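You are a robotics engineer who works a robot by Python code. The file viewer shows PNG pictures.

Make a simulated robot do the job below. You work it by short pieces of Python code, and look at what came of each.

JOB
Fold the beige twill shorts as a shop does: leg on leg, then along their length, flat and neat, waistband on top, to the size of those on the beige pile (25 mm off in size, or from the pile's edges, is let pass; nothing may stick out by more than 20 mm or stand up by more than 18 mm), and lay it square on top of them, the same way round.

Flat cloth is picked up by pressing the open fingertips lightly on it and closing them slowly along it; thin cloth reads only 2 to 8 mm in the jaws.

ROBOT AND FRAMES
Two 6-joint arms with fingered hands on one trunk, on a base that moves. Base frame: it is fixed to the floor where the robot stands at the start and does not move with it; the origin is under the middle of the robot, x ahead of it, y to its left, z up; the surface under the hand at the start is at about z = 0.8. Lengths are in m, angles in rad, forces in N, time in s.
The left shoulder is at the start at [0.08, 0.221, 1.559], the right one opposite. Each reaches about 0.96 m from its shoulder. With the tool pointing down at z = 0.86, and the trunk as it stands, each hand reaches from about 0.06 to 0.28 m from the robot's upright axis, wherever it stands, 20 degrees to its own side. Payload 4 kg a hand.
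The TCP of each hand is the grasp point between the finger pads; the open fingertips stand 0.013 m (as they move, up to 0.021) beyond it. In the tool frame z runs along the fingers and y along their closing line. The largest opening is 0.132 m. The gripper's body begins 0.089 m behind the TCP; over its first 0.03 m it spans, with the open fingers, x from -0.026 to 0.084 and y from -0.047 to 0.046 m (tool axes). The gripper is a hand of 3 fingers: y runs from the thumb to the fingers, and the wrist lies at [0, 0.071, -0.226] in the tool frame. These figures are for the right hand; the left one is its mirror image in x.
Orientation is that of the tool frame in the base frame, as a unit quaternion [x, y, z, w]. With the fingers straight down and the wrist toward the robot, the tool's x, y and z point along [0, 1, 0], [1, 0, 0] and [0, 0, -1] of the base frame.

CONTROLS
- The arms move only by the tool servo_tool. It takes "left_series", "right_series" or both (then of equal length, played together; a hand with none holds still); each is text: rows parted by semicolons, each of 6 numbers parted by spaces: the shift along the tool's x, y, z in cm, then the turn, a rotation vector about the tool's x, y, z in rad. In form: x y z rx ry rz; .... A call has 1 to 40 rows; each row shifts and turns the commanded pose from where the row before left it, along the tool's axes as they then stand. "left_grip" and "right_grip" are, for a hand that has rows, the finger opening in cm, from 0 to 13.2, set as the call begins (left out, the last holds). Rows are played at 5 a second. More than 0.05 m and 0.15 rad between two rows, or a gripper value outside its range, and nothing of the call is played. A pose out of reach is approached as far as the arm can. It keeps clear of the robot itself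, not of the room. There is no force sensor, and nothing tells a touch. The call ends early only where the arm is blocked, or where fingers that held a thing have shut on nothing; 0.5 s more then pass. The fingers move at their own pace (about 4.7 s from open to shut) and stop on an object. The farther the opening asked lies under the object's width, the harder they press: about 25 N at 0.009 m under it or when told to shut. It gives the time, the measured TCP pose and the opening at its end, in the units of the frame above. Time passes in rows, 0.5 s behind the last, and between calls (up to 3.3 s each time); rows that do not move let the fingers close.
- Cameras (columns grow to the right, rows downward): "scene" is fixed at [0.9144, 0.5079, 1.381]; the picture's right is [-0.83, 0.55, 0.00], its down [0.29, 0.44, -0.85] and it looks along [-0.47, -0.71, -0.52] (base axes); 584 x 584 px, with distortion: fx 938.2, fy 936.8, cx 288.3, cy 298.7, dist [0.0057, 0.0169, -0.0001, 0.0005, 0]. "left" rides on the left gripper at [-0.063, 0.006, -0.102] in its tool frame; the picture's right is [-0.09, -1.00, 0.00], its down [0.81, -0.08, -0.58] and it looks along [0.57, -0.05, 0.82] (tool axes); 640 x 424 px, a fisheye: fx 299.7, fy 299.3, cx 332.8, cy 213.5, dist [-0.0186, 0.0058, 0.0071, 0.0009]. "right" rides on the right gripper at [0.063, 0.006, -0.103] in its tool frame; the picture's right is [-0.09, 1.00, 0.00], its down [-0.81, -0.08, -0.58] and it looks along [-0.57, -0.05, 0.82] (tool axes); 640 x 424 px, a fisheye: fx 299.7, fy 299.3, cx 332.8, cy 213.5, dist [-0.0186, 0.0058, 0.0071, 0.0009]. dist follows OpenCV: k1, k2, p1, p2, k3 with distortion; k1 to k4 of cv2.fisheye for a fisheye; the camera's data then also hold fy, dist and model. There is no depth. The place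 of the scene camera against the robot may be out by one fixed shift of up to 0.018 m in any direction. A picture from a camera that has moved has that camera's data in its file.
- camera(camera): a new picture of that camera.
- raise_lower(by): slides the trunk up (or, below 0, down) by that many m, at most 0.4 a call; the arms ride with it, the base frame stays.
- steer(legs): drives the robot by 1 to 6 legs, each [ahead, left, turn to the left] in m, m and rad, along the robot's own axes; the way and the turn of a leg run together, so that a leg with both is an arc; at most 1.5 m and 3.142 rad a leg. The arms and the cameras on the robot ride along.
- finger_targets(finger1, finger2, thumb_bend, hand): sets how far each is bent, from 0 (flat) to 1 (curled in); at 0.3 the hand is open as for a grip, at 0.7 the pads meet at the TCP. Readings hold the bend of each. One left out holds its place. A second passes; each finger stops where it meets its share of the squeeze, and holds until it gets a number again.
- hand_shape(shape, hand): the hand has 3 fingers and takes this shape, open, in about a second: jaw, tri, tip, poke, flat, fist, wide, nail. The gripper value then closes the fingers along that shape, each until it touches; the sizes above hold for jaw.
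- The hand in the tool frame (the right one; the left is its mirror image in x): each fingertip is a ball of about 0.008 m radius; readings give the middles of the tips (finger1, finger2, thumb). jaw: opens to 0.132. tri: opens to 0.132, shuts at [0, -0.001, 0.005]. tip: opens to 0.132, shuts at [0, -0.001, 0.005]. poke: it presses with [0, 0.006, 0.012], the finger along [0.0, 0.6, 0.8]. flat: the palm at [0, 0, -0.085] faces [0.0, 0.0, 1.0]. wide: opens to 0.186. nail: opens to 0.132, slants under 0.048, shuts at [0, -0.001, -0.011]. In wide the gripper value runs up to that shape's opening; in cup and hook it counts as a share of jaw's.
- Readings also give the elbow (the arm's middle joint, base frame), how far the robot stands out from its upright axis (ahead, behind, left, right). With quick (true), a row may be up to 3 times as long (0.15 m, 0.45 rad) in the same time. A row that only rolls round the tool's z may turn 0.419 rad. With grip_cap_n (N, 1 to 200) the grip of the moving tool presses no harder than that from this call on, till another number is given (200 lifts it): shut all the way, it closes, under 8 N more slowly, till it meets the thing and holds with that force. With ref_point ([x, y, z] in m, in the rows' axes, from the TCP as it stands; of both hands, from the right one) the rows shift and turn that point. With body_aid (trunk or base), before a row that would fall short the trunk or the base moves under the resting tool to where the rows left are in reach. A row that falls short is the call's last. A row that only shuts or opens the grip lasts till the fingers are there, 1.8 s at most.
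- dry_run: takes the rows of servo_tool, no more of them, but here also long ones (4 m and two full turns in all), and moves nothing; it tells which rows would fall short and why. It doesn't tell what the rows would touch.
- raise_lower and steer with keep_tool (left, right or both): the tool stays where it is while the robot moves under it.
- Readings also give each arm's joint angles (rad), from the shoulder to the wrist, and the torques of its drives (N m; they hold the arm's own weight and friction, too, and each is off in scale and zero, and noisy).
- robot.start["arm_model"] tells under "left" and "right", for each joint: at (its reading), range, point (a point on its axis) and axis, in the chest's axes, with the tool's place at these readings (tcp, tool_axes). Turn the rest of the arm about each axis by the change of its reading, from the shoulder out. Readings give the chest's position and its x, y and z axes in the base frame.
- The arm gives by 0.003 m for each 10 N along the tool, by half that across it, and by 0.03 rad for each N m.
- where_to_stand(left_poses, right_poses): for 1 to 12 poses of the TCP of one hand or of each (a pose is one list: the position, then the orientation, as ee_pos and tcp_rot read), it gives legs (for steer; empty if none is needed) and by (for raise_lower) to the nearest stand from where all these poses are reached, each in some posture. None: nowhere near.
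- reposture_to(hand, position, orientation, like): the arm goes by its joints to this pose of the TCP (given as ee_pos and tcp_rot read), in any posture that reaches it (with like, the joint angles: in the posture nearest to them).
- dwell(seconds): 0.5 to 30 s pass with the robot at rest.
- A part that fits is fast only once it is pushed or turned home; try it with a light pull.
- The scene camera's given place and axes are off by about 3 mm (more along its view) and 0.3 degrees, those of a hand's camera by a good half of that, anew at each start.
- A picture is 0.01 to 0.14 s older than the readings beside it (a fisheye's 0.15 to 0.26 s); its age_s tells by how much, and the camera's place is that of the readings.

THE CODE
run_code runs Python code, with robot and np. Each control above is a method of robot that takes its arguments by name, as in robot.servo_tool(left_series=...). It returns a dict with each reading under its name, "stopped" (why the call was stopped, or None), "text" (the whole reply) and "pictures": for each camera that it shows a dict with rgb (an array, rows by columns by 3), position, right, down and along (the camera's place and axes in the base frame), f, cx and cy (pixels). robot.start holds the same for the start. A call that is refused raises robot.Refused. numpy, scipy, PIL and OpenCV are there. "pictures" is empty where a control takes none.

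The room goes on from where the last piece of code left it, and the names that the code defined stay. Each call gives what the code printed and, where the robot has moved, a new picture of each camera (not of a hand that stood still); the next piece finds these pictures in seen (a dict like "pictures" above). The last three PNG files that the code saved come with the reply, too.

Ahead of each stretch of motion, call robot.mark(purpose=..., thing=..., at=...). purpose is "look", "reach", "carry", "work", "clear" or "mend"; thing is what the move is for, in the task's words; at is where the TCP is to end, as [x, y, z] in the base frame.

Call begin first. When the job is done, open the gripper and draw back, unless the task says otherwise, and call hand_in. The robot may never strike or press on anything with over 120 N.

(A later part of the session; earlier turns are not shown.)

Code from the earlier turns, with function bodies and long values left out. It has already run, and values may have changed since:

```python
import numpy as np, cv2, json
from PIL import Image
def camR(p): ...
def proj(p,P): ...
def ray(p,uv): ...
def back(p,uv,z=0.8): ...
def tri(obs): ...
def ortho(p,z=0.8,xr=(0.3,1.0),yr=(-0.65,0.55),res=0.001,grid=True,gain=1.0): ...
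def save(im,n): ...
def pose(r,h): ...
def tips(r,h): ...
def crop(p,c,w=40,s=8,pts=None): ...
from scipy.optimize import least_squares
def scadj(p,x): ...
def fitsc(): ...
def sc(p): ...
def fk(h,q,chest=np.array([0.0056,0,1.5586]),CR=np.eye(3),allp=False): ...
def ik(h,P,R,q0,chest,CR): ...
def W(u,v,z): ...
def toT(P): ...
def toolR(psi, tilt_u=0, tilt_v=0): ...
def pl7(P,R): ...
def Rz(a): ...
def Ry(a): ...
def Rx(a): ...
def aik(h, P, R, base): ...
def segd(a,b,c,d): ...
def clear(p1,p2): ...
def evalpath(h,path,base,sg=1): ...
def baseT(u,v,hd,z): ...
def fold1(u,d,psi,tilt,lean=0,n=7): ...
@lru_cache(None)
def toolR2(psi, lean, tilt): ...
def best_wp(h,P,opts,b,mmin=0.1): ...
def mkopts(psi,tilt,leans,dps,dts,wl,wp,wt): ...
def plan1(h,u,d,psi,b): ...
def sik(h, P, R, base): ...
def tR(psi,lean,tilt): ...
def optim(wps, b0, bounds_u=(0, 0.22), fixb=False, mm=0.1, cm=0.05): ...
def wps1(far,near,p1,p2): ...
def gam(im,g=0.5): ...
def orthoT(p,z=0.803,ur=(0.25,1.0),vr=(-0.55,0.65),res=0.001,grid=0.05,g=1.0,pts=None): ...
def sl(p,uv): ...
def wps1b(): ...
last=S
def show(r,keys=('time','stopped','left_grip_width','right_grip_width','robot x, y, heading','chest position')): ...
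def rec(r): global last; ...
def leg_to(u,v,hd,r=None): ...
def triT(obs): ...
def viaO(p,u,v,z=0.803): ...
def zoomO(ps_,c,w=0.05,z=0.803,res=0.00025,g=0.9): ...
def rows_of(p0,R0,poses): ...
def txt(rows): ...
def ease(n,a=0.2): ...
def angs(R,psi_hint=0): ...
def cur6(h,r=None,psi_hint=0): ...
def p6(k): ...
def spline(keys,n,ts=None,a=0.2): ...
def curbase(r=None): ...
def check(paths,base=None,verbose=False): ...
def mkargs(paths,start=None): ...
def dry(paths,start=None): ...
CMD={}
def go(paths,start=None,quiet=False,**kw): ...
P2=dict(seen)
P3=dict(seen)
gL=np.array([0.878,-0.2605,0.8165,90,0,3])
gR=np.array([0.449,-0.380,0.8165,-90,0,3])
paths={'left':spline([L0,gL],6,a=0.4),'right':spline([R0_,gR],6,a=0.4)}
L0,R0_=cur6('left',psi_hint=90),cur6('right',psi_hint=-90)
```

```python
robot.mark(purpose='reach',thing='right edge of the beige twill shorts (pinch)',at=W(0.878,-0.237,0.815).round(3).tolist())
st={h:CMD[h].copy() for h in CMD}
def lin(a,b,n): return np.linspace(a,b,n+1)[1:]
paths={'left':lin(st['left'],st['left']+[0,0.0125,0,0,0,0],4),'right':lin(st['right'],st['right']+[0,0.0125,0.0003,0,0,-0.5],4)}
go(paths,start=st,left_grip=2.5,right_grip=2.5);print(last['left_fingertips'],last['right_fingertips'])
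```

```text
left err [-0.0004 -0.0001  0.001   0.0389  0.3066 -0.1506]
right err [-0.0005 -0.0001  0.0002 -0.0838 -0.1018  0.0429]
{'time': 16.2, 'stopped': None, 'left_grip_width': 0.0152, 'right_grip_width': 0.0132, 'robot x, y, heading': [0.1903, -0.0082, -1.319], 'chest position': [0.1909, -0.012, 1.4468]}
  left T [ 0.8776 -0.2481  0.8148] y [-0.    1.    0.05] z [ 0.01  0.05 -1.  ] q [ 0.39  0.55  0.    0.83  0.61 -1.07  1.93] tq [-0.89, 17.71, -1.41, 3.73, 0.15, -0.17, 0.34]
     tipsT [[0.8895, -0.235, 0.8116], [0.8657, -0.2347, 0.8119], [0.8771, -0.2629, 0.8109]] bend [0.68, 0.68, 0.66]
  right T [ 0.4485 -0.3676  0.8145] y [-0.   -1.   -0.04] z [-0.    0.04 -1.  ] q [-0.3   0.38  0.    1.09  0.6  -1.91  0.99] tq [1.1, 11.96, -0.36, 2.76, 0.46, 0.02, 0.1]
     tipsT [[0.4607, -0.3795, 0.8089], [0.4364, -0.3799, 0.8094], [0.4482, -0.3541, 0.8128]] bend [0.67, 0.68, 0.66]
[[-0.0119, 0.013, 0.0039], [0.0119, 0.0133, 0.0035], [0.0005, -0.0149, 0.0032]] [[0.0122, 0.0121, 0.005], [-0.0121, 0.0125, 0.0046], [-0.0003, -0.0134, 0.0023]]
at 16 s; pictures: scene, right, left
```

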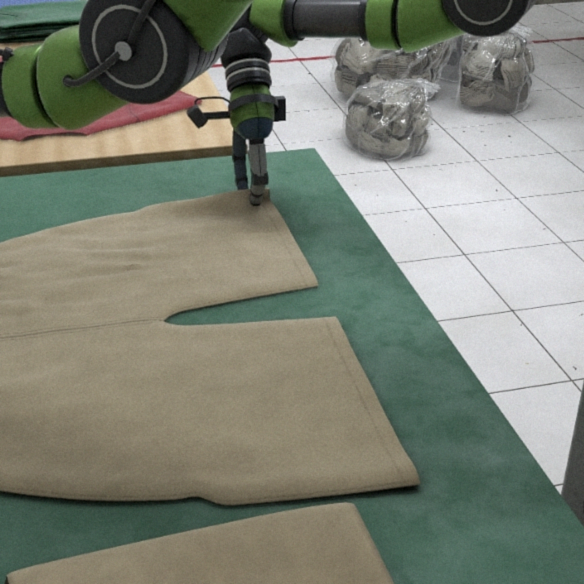

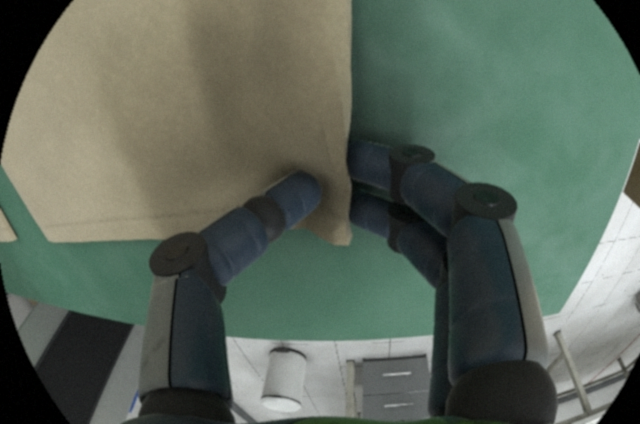

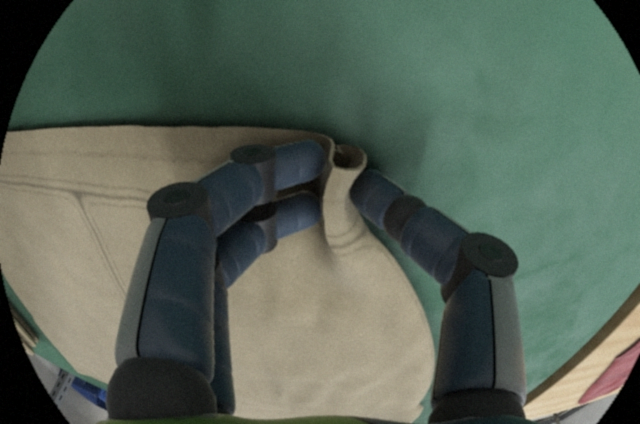

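```python
P5=dict(seen)
st={h:CMD[h].copy() for h in CMD}
paths={'left':lin(st['left'],st['left']+[0,0.005,0.0005,0,0,0],4),'right':lin(st['right'],st['right']+[0,0.005,0.0,0,0,0],4)}
go(paths,start=st,left_grip=0,right_grip=0);print(last['left_fingertips'],last['right_fingertips'])
def zc(p,box=(240,100,420,270),s=4,g=0.75): return np.array(Image.fromarray(gam(p['rgb'],g)).crop(box).resize(((box[2]-box[0])*s,(box[3]-box[1])*s),Image.BICUBIC))
def snap(): return {c:robot.camera(camera=c)['pictures'][c] for c in('left','right','scene')}
P6=snap()
save(np.vstack([np.hstack([zc(P5['left']),zc(P5['right'])]),np.hstack([zc(P6['left']),zc(P6['right'])])]),'a.png')
save(orthoT(sc(P6['scene']),z=0.806,vr=(-0.6,0.4)),'b.png')
```

```text
left err [-0.0002 -0.0011  0.0004  0.0389  0.3066 -0.1506]
right err [ 0.0003 -0.001  -0.0005 -0.0818 -0.009   0.1757]
{'time': 17.5, 'stopped': None, 'left_grip_width': 0.0122, 'right_grip_width': 0.0102, 'robot x, y, heading': [0.1903, -0.0082, -1.319], 'chest position': [0.1911, -0.0123, 1.4467]}
  left T [ 0.8778 -0.2441  0.8147] y [-0.    1.    0.05] z [ 0.01  0.05 -1.  ] q [ 0.39  0.54  0.    0.85  0.61 -1.08  1.93] tq [0.1, 19.21, -1.97, 4.13, 0.0, 0.04, 0.05]
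     tipsT [[0.8907, -0.2365, 0.8118], [0.8655, -0.2359, 0.812], [0.8772, -0.2517, 0.8142]] bend [0.71, 0.71, 0.67]
  right T [ 0.4493 -0.3635  0.8138] y [-0.   -1.   -0.05] z [-0.    0.05 -1.  ] q [-0.31  0.37  0.    1.1   0.61 -1.91  0.99] tq [2.02, 10.97, -0.59, 3.74, 0.17, -0.22, 0.24]
     tipsT [[0.461, -0.3706, 0.8118], [0.4376, -0.3701, 0.8111], [0.4495, -0.3572, 0.8144]] bend [0.71, 0.71, 0.68]
[[-0.0129, 0.0075, 0.0033], [0.0123, 0.0081, 0.003], [0.0006, -0.0076, 0.0001]] [[0.0118, 0.0071, 0.0017], [-0.0116, 0.0067, 0.0024], [0.0002, -0.0064, -0.0003]]
at 18 s; pictures: scene, right, left, a.png, b.png
```

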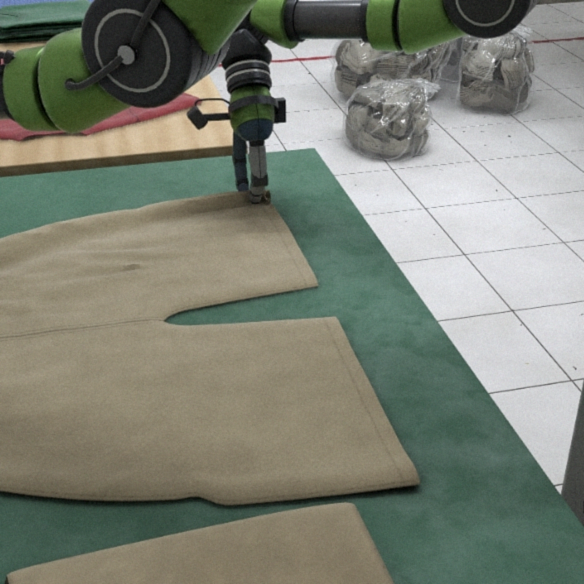

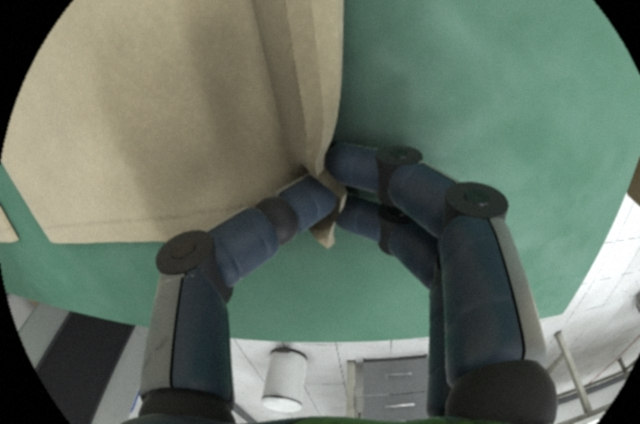

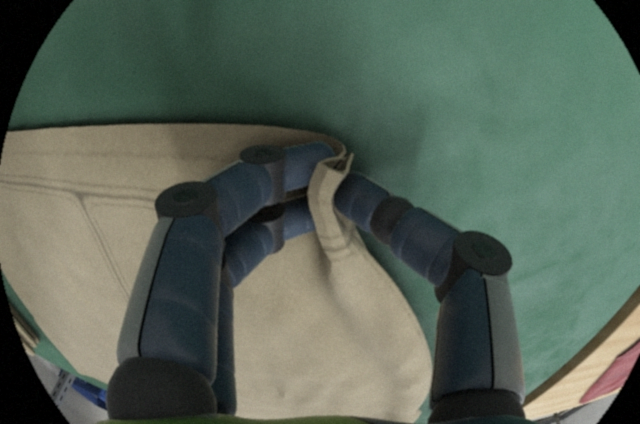

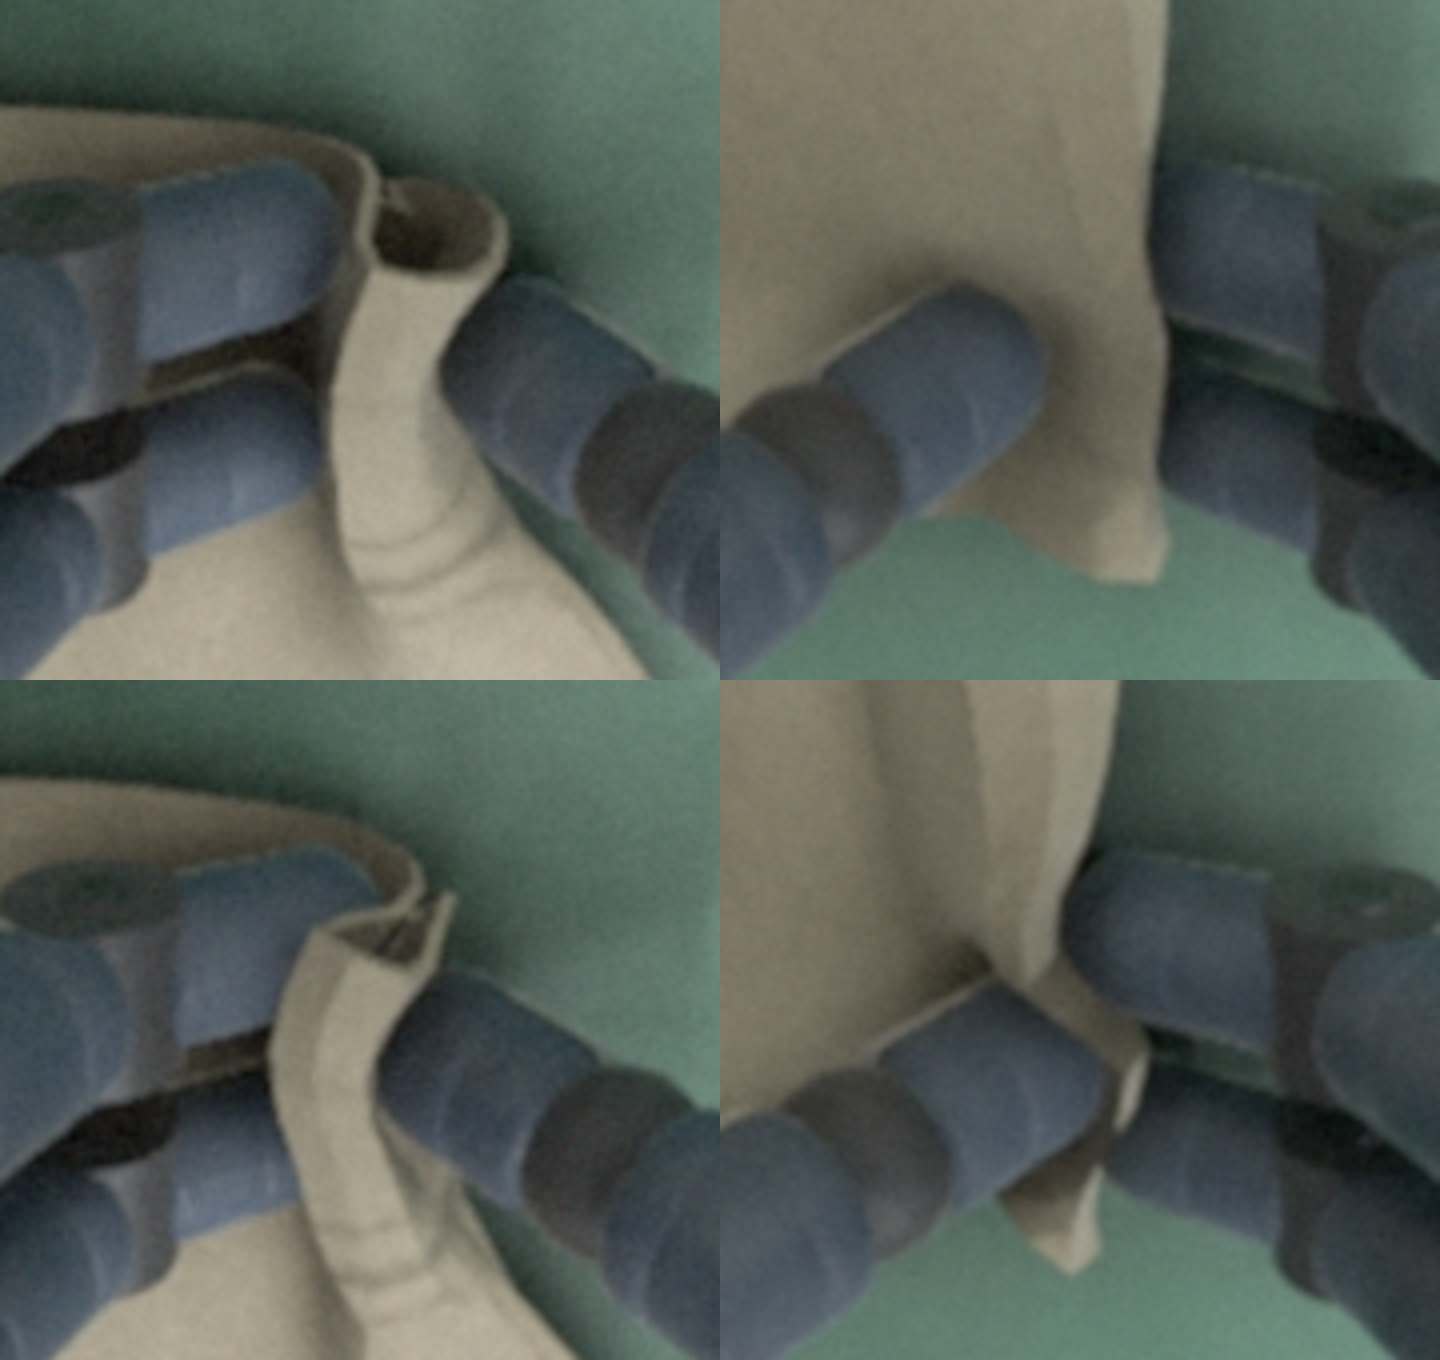

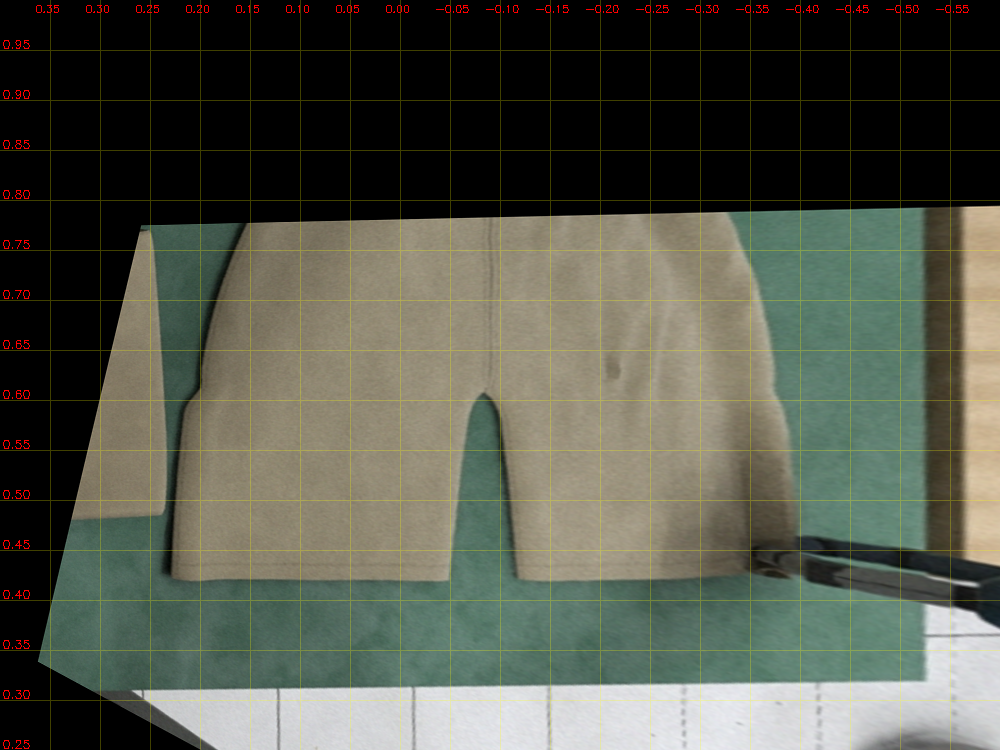

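```python
def optpath(keys,sig,base=None,mm=0.1,cm=0.06,smooth=8.,other=None):
    # keys: dict h->(K,6); sig: dict h->(K,3) allowed angle deviation; returns adjusted keys
    base=base or curbase();hs=list(keys);K=len(keys[hs[0]])
    def ev(x):
        x=x.reshape(len(hs),K,3);r=[x.ravel()];out={};pts={}
        for j,h in enumerate(hs):
            k=np.array(keys[h],float).copy();dv=x[j]*np.array(sig[h]);k[:,3:]+=dv;out[h]=k;pts[h]=[]
            r.append(np.diff(dv,2,axis=0).ravel()/smooth)
            for kk in k:
                q,mg,pt=sik(h,*p6(kk),base);pts[h].append(pt);r.append(30*np.minimum(mg-mm,0))
        if len(hs)==2: r.append([100*min(clear(a,b)-cm,0) for a,b in zip(pts['left'],pts['right'])])
        return np.concatenate(r),out
    s=least_squares(lambda x:ev(x)[0],np.zeros(len(hs)*K*3),max_nfev=25)
    print('cost',round(2*s.cost,2));return ev(s.x)[1]
L0,R0_=cur6('left',psi_hint=90),cur6('right',psi_hint=-90)
sk=np.array([-1,-.9,-.6,-.3,0,.2,.45,.7,.92]);hk=np.array([0,.2,.55,.82,.95,.88,.66,.40,.15])
tl=np.array([3,5,8,5,0,-8,-18,-28,-35])
KL=np.array([[0.878,-0.086+0.158*s+(0.006*(s+1)/2),0.815+0.150*h,90,0,t] for s,h,t in zip(sk,hk,tl)])
KR=np.array([[0.449,-0.084+0.2795*s+(0.006*(s+1)/2),0.814+0.283*h,-90,0,t] for s,h,t in zip(sk,hk,tl)])
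KL[0]=L0;KR[0]=R0_;KL[-1,2]=0.845;KR[-1,2]=0.852
sg=np.array([[0,0,0],[4,6,6]]+[[10,16,20]]*6+[[8,8,12]],float)
KK=optpath({'left':KL,'right':KR},{'left':sg,'right':sg})
print(KK['left'].round(3));print(KK['right'].round(3))
ts=np.r_[0,np.cumsum(np.linalg.norm(np.diff(KK['right'][:,:3],axis=0),axis=1))];ts/=ts[-1]
paths={h:spline(KK[h],36,ts=ts,a=0.15) for h in KK}
check(paths);dry(paths)
```

```text
cost 20.86
[[  0.878  -0.244   0.815  90.039   0.307   2.849]
 [  0.878  -0.228   0.845  90.026  -0.174   4.855]
 [  0.878  -0.18    0.898  90.013  -1.129   7.38 ]
 [  0.878  -0.131   0.938  89.833  -3.257   3.48 ]
 [  0.878  -0.083   0.957  89.361  -6.707  -2.868]
 [  0.878  -0.051   0.947  88.554 -11.02  -12.508]
 [  0.878  -0.011   0.914  87.664 -14.423 -23.898]
 [  0.878   0.03    0.875  87.649 -12.922 -33.844]
 [  0.878   0.065   0.845  89.039  -5.04  -38.566]]
[[  0.449  -0.364   0.814 -90.082  -0.009   2.676]
 [  0.449  -0.335   0.871 -94.316   8.603   1.111]
 [  0.449  -0.251   0.97  -98.228  16.665   3.085]
 [  0.449  -0.166   1.046 -97.427  18.893   2.64 ]
 [  0.449  -0.081   1.083 -94.565  17.913   1.338]
 [  0.449  -0.024   1.063 -92.681  17.544  -3.195]
 [  0.449   0.046   1.001 -92.24   17.612 -11.199]
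 [  0.449   0.117   0.927 -91.869  13.653 -22.482]
 [  0.449   0.179   0.852 -90.584   4.285 -31.971]]
margins {'left': (0.115, 33, 7), 'right': (0.068, 6, 5)} clear 0.048 max dq {'left': np.float64(0.09), 'right': np.float64(0.12)}
every row is in reach
left fingertips at the last pose, as now bent (base frame): [[0.859, -0.242, 0.836], [0.837, -0.232, 0.838], [0.845, -0.247, 0.85]]
right fingertips at the last pose, as now bent (base frame): [[0.493, 0.003, 0.853], [0.47, 0.01, 0.851], [0.485, 0.018, 0.847]]
at 18 s; pictures: scene
```

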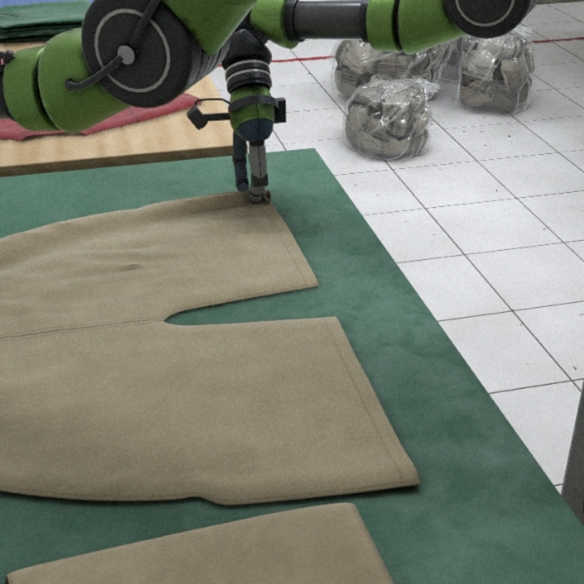

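```python
robot.mark(purpose='work',thing='beige twill shorts: fold leg on leg',at=W(0.878,0.08,0.83).round(3).tolist())
FP=paths
go({h:FP[h][:10] for h in FP})
```

```text
left err [ 0.0002  0.0005 -0.0012  0.1332 -0.3183  0.1991]
right err [ 0.0001  0.0012 -0.0013 -0.0616  0.0581  0.0678]
{'time': 20.3, 'stopped': None, 'left_grip_width': 0.0102, 'right_grip_width': 0.0099, 'robot x, y, heading': [0.1903, -0.0082, -1.319], 'chest position': [0.1915, -0.0123, 1.4467]}
  left T [ 0.8782 -0.1826  0.893 ] y [-0.    0.99  0.13] z [-0.02  0.13 -0.99] q [ 0.47  0.44  0.    1.25  0.5  -1.43  2.08] tq [-0.96, 17.62, -1.44, 6.49, 0.14, -0.02, 0.23]
     tipsT [[0.8901, -0.175, 0.8902], [0.8658, -0.1742, 0.8914], [0.878, -0.1888, 0.8921]] bend [0.71, 0.71, 0.68]
  right T [ 0.4491 -0.2553  0.9622] y [-0.14 -0.99 -0.09] z [ 0.28  0.05 -0.96] q [-0.42  0.04  0.    1.93  0.9  -1.92  1.42] tq [1.25, 7.5, -0.26, 4.78, 0.68, 0.32, 0.2]
     tipsT [[0.4607, -0.2632, 0.9616], [0.4378, -0.26, 0.9561], [0.4501, -0.2491, 0.9631]] bend [0.71, 0.71, 0.68]
at 20 s; pictures: scene, right, left
```

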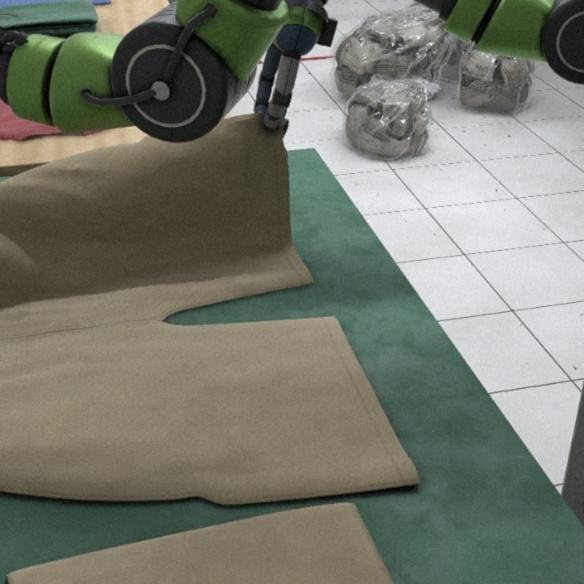

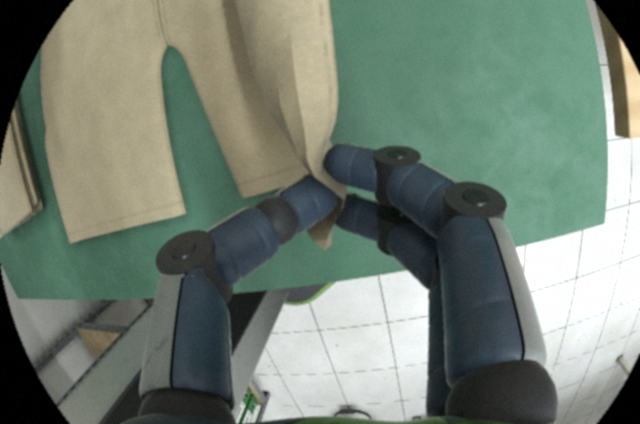

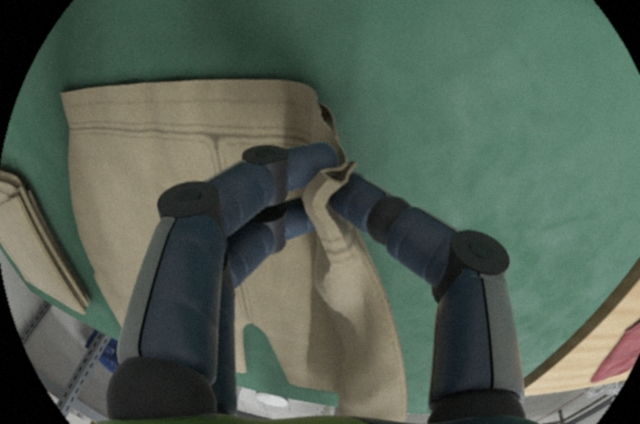

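```python
print(FP['right'][14:24,:3].round(3))
go({h:FP[h][10:21] for h in FP},start=dict(CMD))
```

```text
[[ 0.449 -0.168  1.045]
 [ 0.449 -0.148  1.057]
 [ 0.449 -0.126  1.07 ]
 [ 0.449 -0.103  1.079]
 [ 0.449 -0.08   1.083]
 [ 0.449 -0.057  1.078]
 [ 0.449 -0.034  1.068]
 [ 0.449 -0.014  1.057]
 [ 0.449  0.005  1.042]
 [ 0.449  0.022  1.025]]
left err [-0.0001  0.0009 -0.      0.1322  0.0959  0.1847]
right err [ 0.0003  0.0015 -0.0015  0.0569 -0.2091 -0.1244]
{'time': 23.2, 'stopped': None, 'left_grip_width': 0.0099, 'right_grip_width': 0.0076, 'robot x, y, heading': [0.1903, -0.0082, -1.319], 'chest position': [0.1923, -0.0107, 1.4467]}
  left T [ 0.8779 -0.0555  0.9496] y [ 0.02  0.98 -0.19] z [-0.18 -0.18 -0.97] q [ 0.84  0.37  0.    1.44  0.92 -1.77  1.94] tq [-0.66, 16.79, -1.58, 5.29, 0.48, -0.2, 0.34]
     tipsT [[0.8893, -0.0498, 0.9428], [0.8655, -0.0474, 0.9473], [0.8776, -0.0617, 0.9507]] bend [0.71, 0.71, 0.68]
  right T [ 0.4493 -0.0328  1.0665] y [-0.05 -1.    0.03] z [ 0.3  -0.04 -0.95] q [-1.09  0.06  0.    2.28  0.64 -1.85  1.96] tq [2.12, 7.57, -0.38, 4.78, 0.47, 0.74, 0.07]
     tipsT [[0.4611, -0.0399, 1.0671], [0.4387, -0.0391, 1.0609], [0.4504, -0.0285, 1.0655]] bend [0.71, 0.71, 0.79]
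at 23 s; pictures: scene, right, left
```

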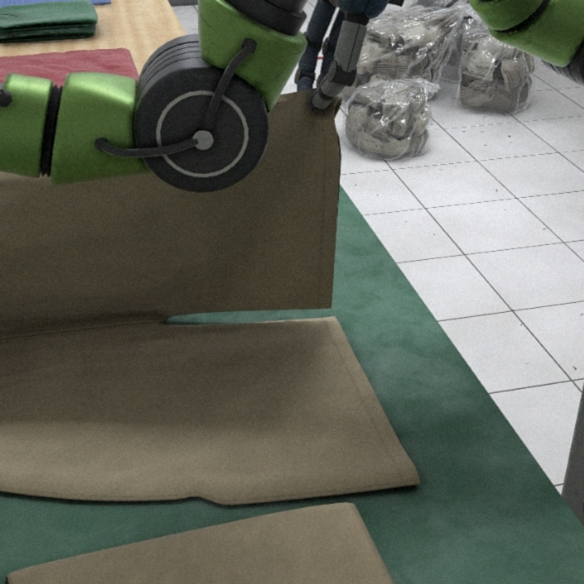

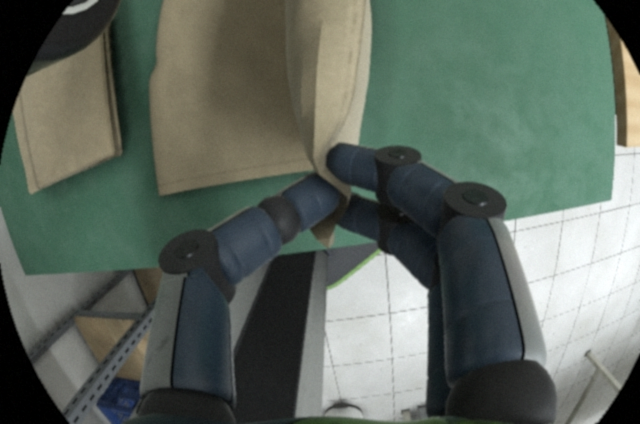

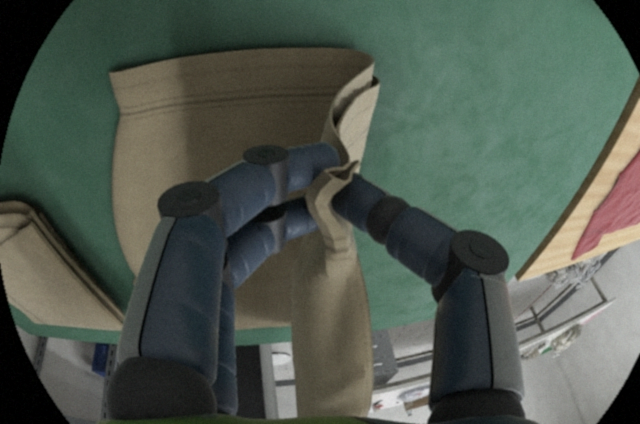

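```python
P7=dict(seen)
go({h:FP[h][21:] for h in FP},start=dict(CMD))
P8=snap()
save(orthoT(sc(P8['scene']),z=0.81,vr=(-0.3,0.4),ur=(0.3,0.85),res=0.0007),'b.png')
```

```text
left err [ 0.0001  0.0005 -0.0003  0.1349 -0.2107  0.1252]
right err [ 0.0004  0.0016 -0.0017  0.0016 -0.0241 -0.2186]
{'time': 28.2, 'stopped': None, 'left_grip_width': 0.0099, 'right_grip_width': 0.0069, 'robot x, y, heading': [0.1903, -0.0082, -1.319], 'chest position': [0.1931, -0.0091, 1.4467]}
  left T [0.8781 0.0657 0.8447] y [ 0.01  0.78 -0.62] z [-0.09 -0.62 -0.78] q [ 1.25  0.46  0.    0.78  1.25 -1.84  1.22] tq [-0.7, 18.52, -1.56, 4.31, 0.93, -0.38, 0.24]
     tipsT [[0.8899, 0.0682, 0.8368], [0.8657, 0.071, 0.8381], [0.8778, 0.0607, 0.8486]] bend [0.71, 0.71, 0.68]
  right T [0.4494 0.1805 0.8503] y [-0.01 -0.85  0.53] z [ 0.07 -0.53 -0.84] q [-1.74  0.44  0.    1.11  0.05 -1.4   2.3 ] tq [1.76, 14.85, -0.13, 5.68, 0.05, 0.13, 0.25]
     tipsT [[0.4616, 0.1745, 0.8517], [0.438, 0.1732, 0.851], [0.4501, 0.1836, 0.8471]] bend [0.71, 0.71, 0.79]
at 29 s; pictures: scene, right, left, b.png
```

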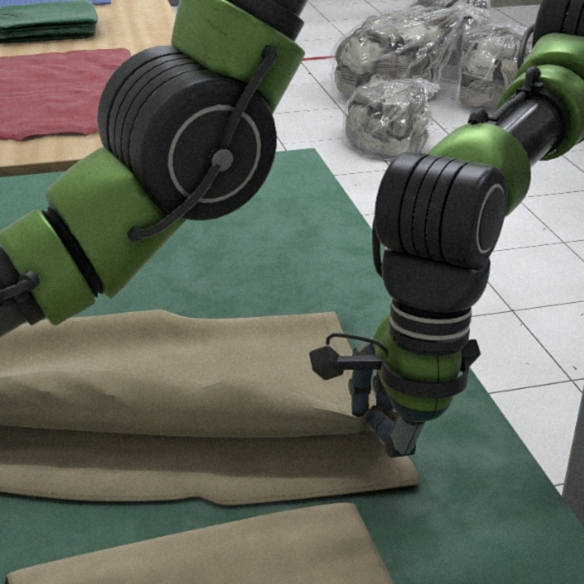

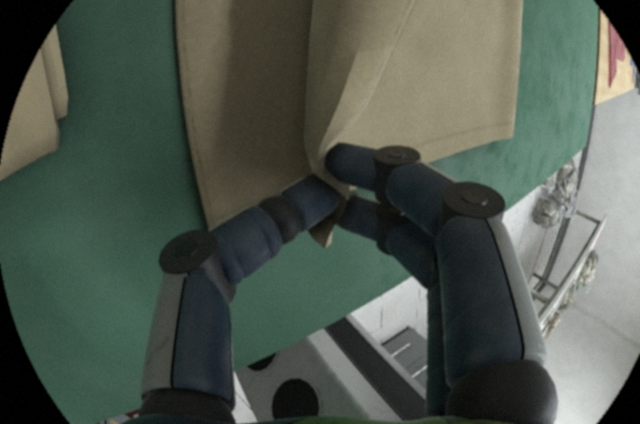

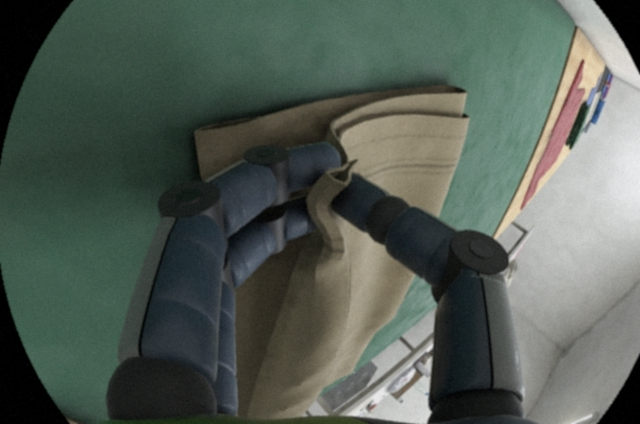

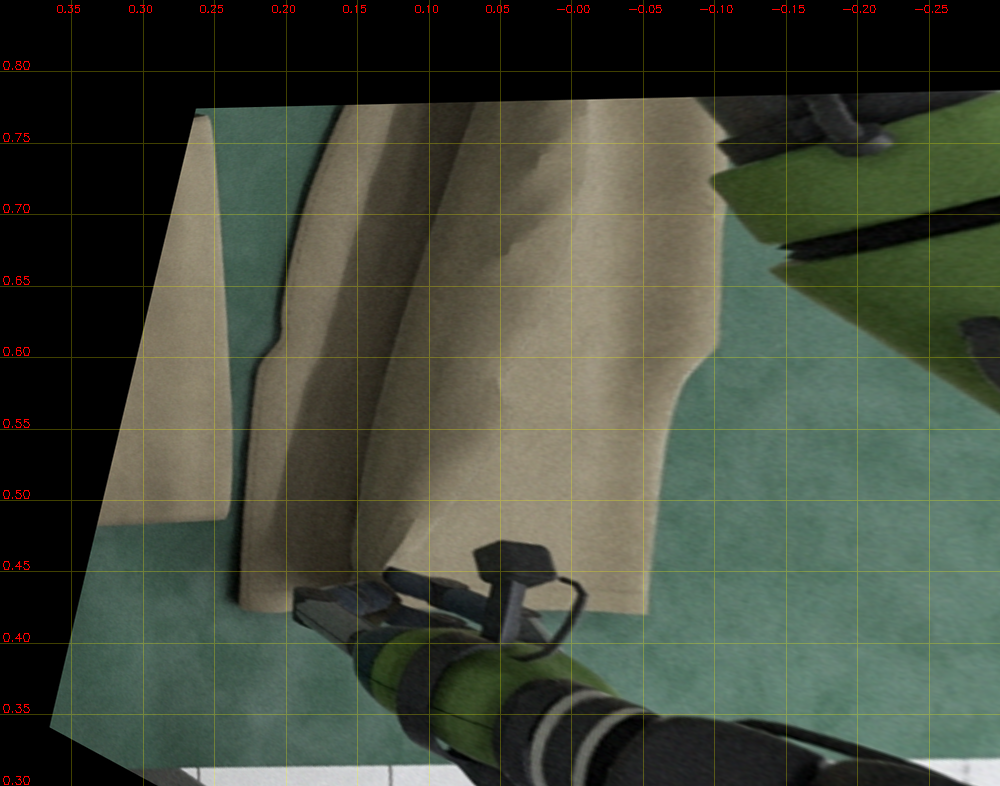

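```python
save(zc(P8['left'],(170,60,500,424),3,0.65),'a.png')
save(zc(P8['right'],(150,0,550,270),3,0.7),'b.png')
save(zc(P8['scene'],(0,280,450,520),3,0.6),'c.png')
```

```text
at 29 s; pictures: a.png, b.png, c.png
```

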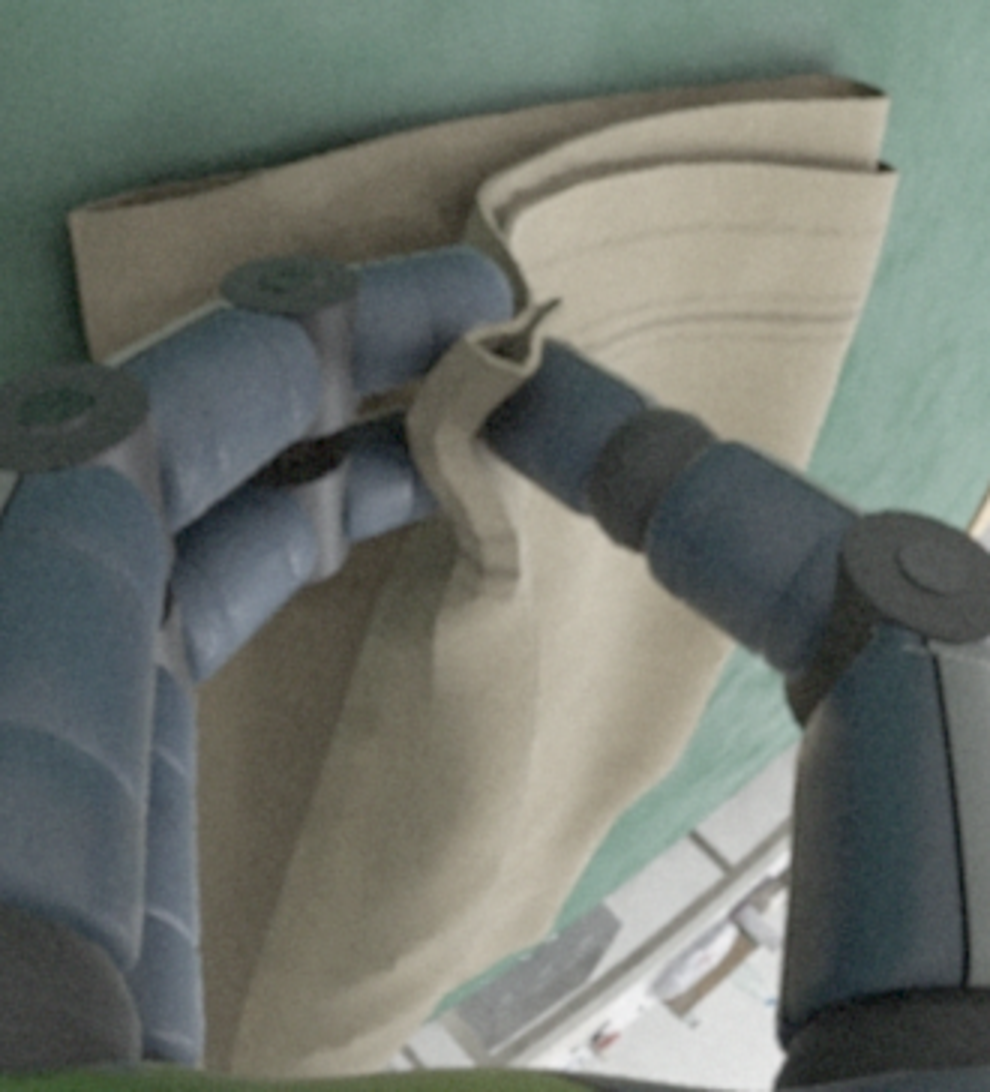

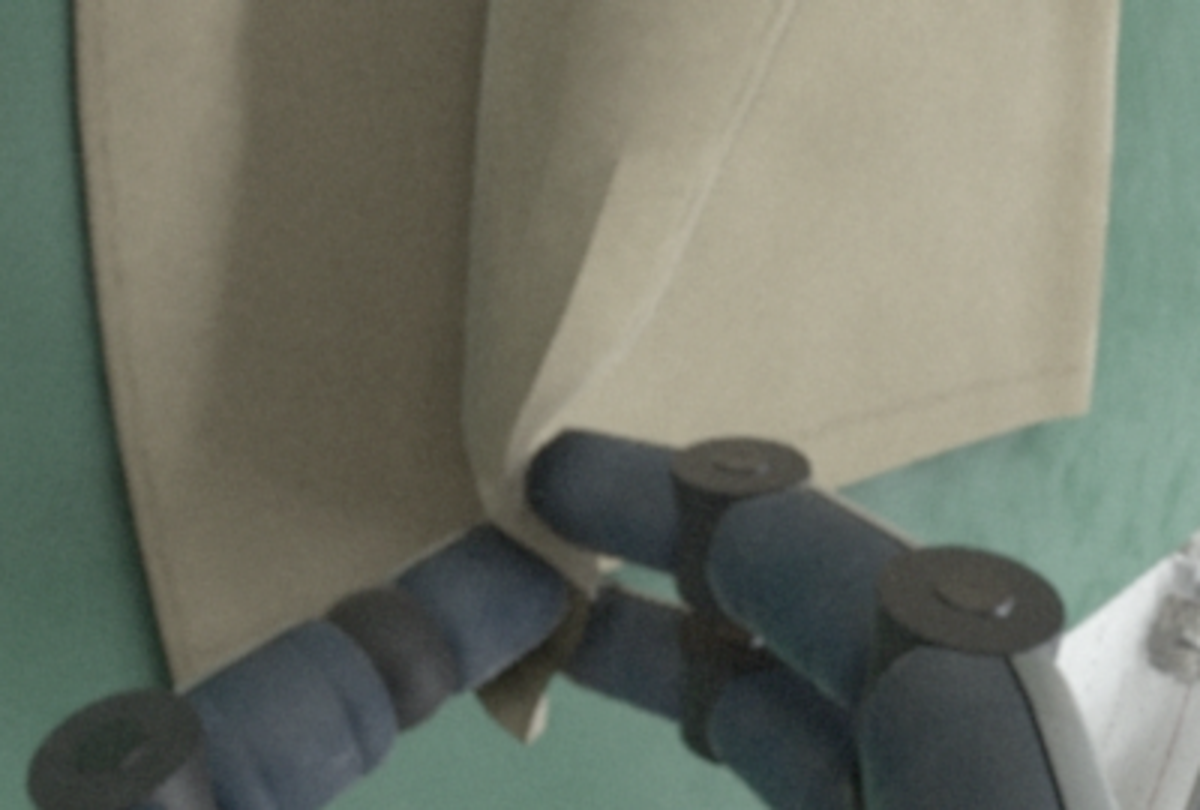

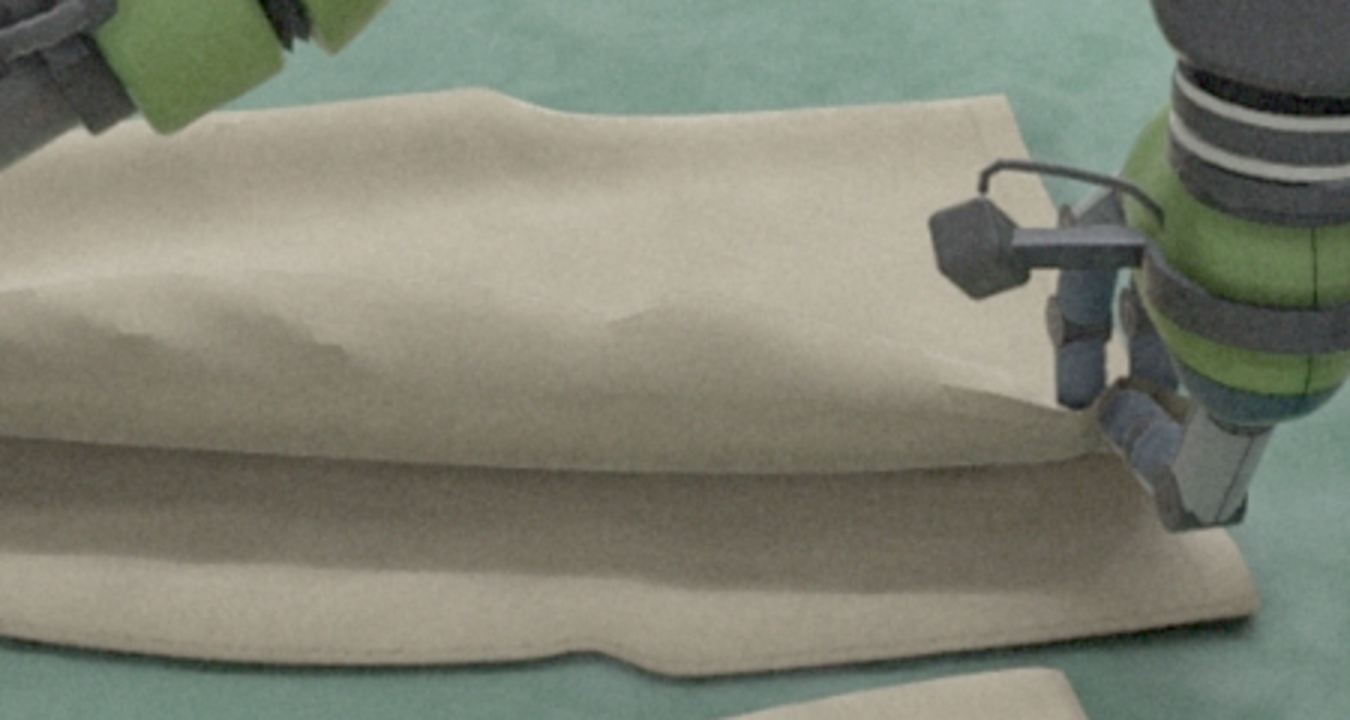

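```python
def bT(p,uv,z): return toT(back(p,uv,z)).round(4)
l8,r8=P8['left'],P8['right']
print('lower waist corner',bT(l8,(170+70/3,60+215/3),0.808))
print('fold inner',bT(l8,(170+885/3,60+97/3),0.812),'outer',bT(l8,(170+895/3,60+172/3),0.815))
print('hem inner',bT(r8,(150+1088/3,412/3),0.809),'lower side edge',bT(r8,(150+175/3,690/3),0.807),bT(r8,(150+78/3,100/3),0.807))
b=curbase()
for t in(-40,-50,-60,-70):
    for ps_,le in((0,0),(0,8),(8,0),(-8,0),(0,-8),(8,8)):
        a=sik('left',*p6([0.878,0.083,0.83,90+ps_,le,t]),b);c=sik('right',*p6([0.449,0.213,0.828,-90+ps_,le,t]),b)
        print(t,ps_,le,round(a[1].min(),2),a[1].argmin(),'|',round(c[1].min(),2),c[1].argmin(),round(clear(a[2],c[2]),3))
```

```text
lower waist corner [0.9028 0.1091 0.808 ]
fold inner [ 0.8976 -0.0882  0.812 ] outer [ 0.8751 -0.1011  0.815 ]
hem inner [ 0.4158 -0.0655  0.809 ] lower side edge [0.4307 0.2315 0.807 ] [0.5264 0.2232 0.807 ]
-40 0 0 0.09 7 | -0.07 7 0.091
-40 0 8 0.25 7 | 0.04 0 0.084
-40 8 0 0.14 7 | -0.12 7 0.074
-40 -8 0 0.04 7 | -0.03 7 0.11
-40 0 -8 -0.09 7 | -0.21 7 0.13
-40 8 8 0.3 7 | 0.02 7 0.072
-50 0 0 -0.16 7 | -0.33 7 0.147
-50 0 8 -0.0 7 | -0.2 7 0.13
-50 8 0 -0.1 7 | -0.38 7 0.139
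-50 -8 0 -0.2 7 | -0.3 7 0.156
-50 0 -8 -0.33 7 | -0.47 7 0.136
-50 8 8 0.05 7 | -0.25 7 0.111
-60 0 0 -0.41 7 | -0.61 7 0.154
-60 0 8 -0.26 7 | -0.48 7 0.165
-60 8 0 -0.36 7 | -0.66 7 0.146
-60 -8 0 -0.46 7 | -0.58 7 0.163
-60 0 -8 -0.57 7 | -0.74 7 0.143
-60 8 8 -0.22 7 | -0.53 7 0.156
-70 0 0 -0.67 7 | -0.9 7 0.162
-70 0 8 -0.53 7 | -0.77 7 0.172
-70 8 0 -0.62 7 | -0.94 7 0.154
-70 -8 0 -0.71 7 | -0.86 7 0.17
-70 0 -8 -0.82 7 | -1.02 7 0.151
-70 8 8 -0.48 7 | -0.82 7 0.164
at 29 s; pictures: none, as the robot has not moved
```

```python
st=dict(CMD)
eL=np.array([0.879,0.083,0.829,92,3,-50]);eR=np.array([0.450,0.213,0.830,-91,6,-46])
paths={'left':spline([st['left'],eL],7,a=0.3),'right':spline([st['right'],eR],7,a=0.3)}
check(paths);dry(paths,st)
b=list(curbase());b[3]-=0.03;check({h:paths[h][-2:] for h in paths},base=b)
```

```text
margins {'left': (-0.096, 6, 7), 'right': (-0.113, 6, 7)} clear 0.076 max dq {'left': np.float64(0.12), 'right': np.float64(0.21)}
every row is in reach
left fingertips at the last pose, as now bent (base frame): [[0.866, -0.226, 0.821], [0.843, -0.219, 0.82], [0.853, -0.229, 0.833]]
right fingertips at the last pose, as now bent (base frame): [[0.506, 0.036, 0.831], [0.483, 0.042, 0.83], [0.498, 0.049, 0.825]]
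margins {'left': (0.077, 1, 7), 'right': (0.02, 1, 7)} clear 0.101 max dq {'left': np.float64(0.02), 'right': np.float64(0.07)}
at 29 s; pictures: scene
```

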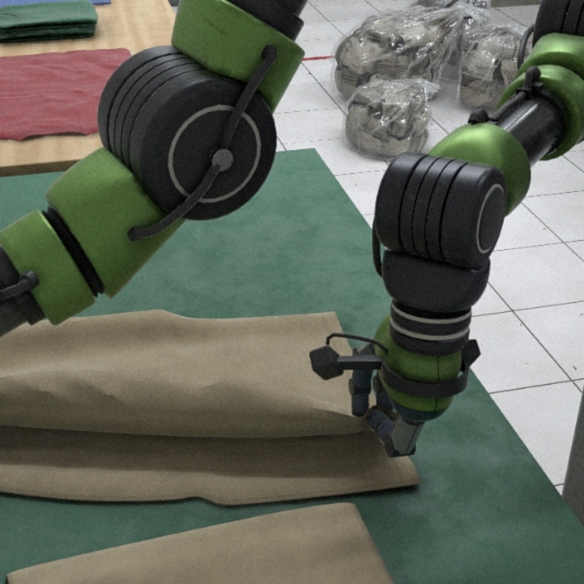

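```python
go(paths,start=st)
P9=snap()
save(zc(P9['scene'],(0,280,450,520),3,0.6),'c.png')
```

```text
left err [ 0.0001  0.0014 -0.0008 -0.0367 -0.1126 -0.1193]
right err [ 0.0007 -0.0008 -0.0003 -0.1809 -0.3767  1.3001]
{'time': 30.8, 'stopped': None, 'left_grip_width': 0.0099, 'right_grip_width': 0.0066, 'robot x, y, heading': [0.1903, -0.0082, -1.319], 'chest position': [0.1936, -0.0086, 1.4467]}
  left T [0.8791 0.0844 0.8282] y [-0.03  0.64 -0.77] z [ 0.05 -0.77 -0.64] q [ 1.35  0.59  0.    0.33  1.37 -1.83  0.89] tq [-1.3, 18.94, -1.41, 3.87, 0.88, -0.63, 0.12]
     tipsT [[0.8908, 0.0868, 0.8214], [0.8667, 0.0865, 0.82], [0.8792, 0.0802, 0.833]] bend [0.71, 0.71, 0.68]
  right T [0.4507 0.2122 0.8297] y [-0.02 -0.71  0.7 ] z [ 0.1  -0.7  -0.71] q [-1.84  0.77  0.    0.41 -0.13 -1.18  2.44] tq [1.27, 18.64, -0.05, 4.39, -0.01, -0.11, 0.21]
     tipsT [[0.4629, 0.2067, 0.8327], [0.4392, 0.2051, 0.8317], [0.4515, 0.2145, 0.826]] bend [0.71, 0.71, 0.79]
at 31 s; pictures: scene, right, left, c.png
```

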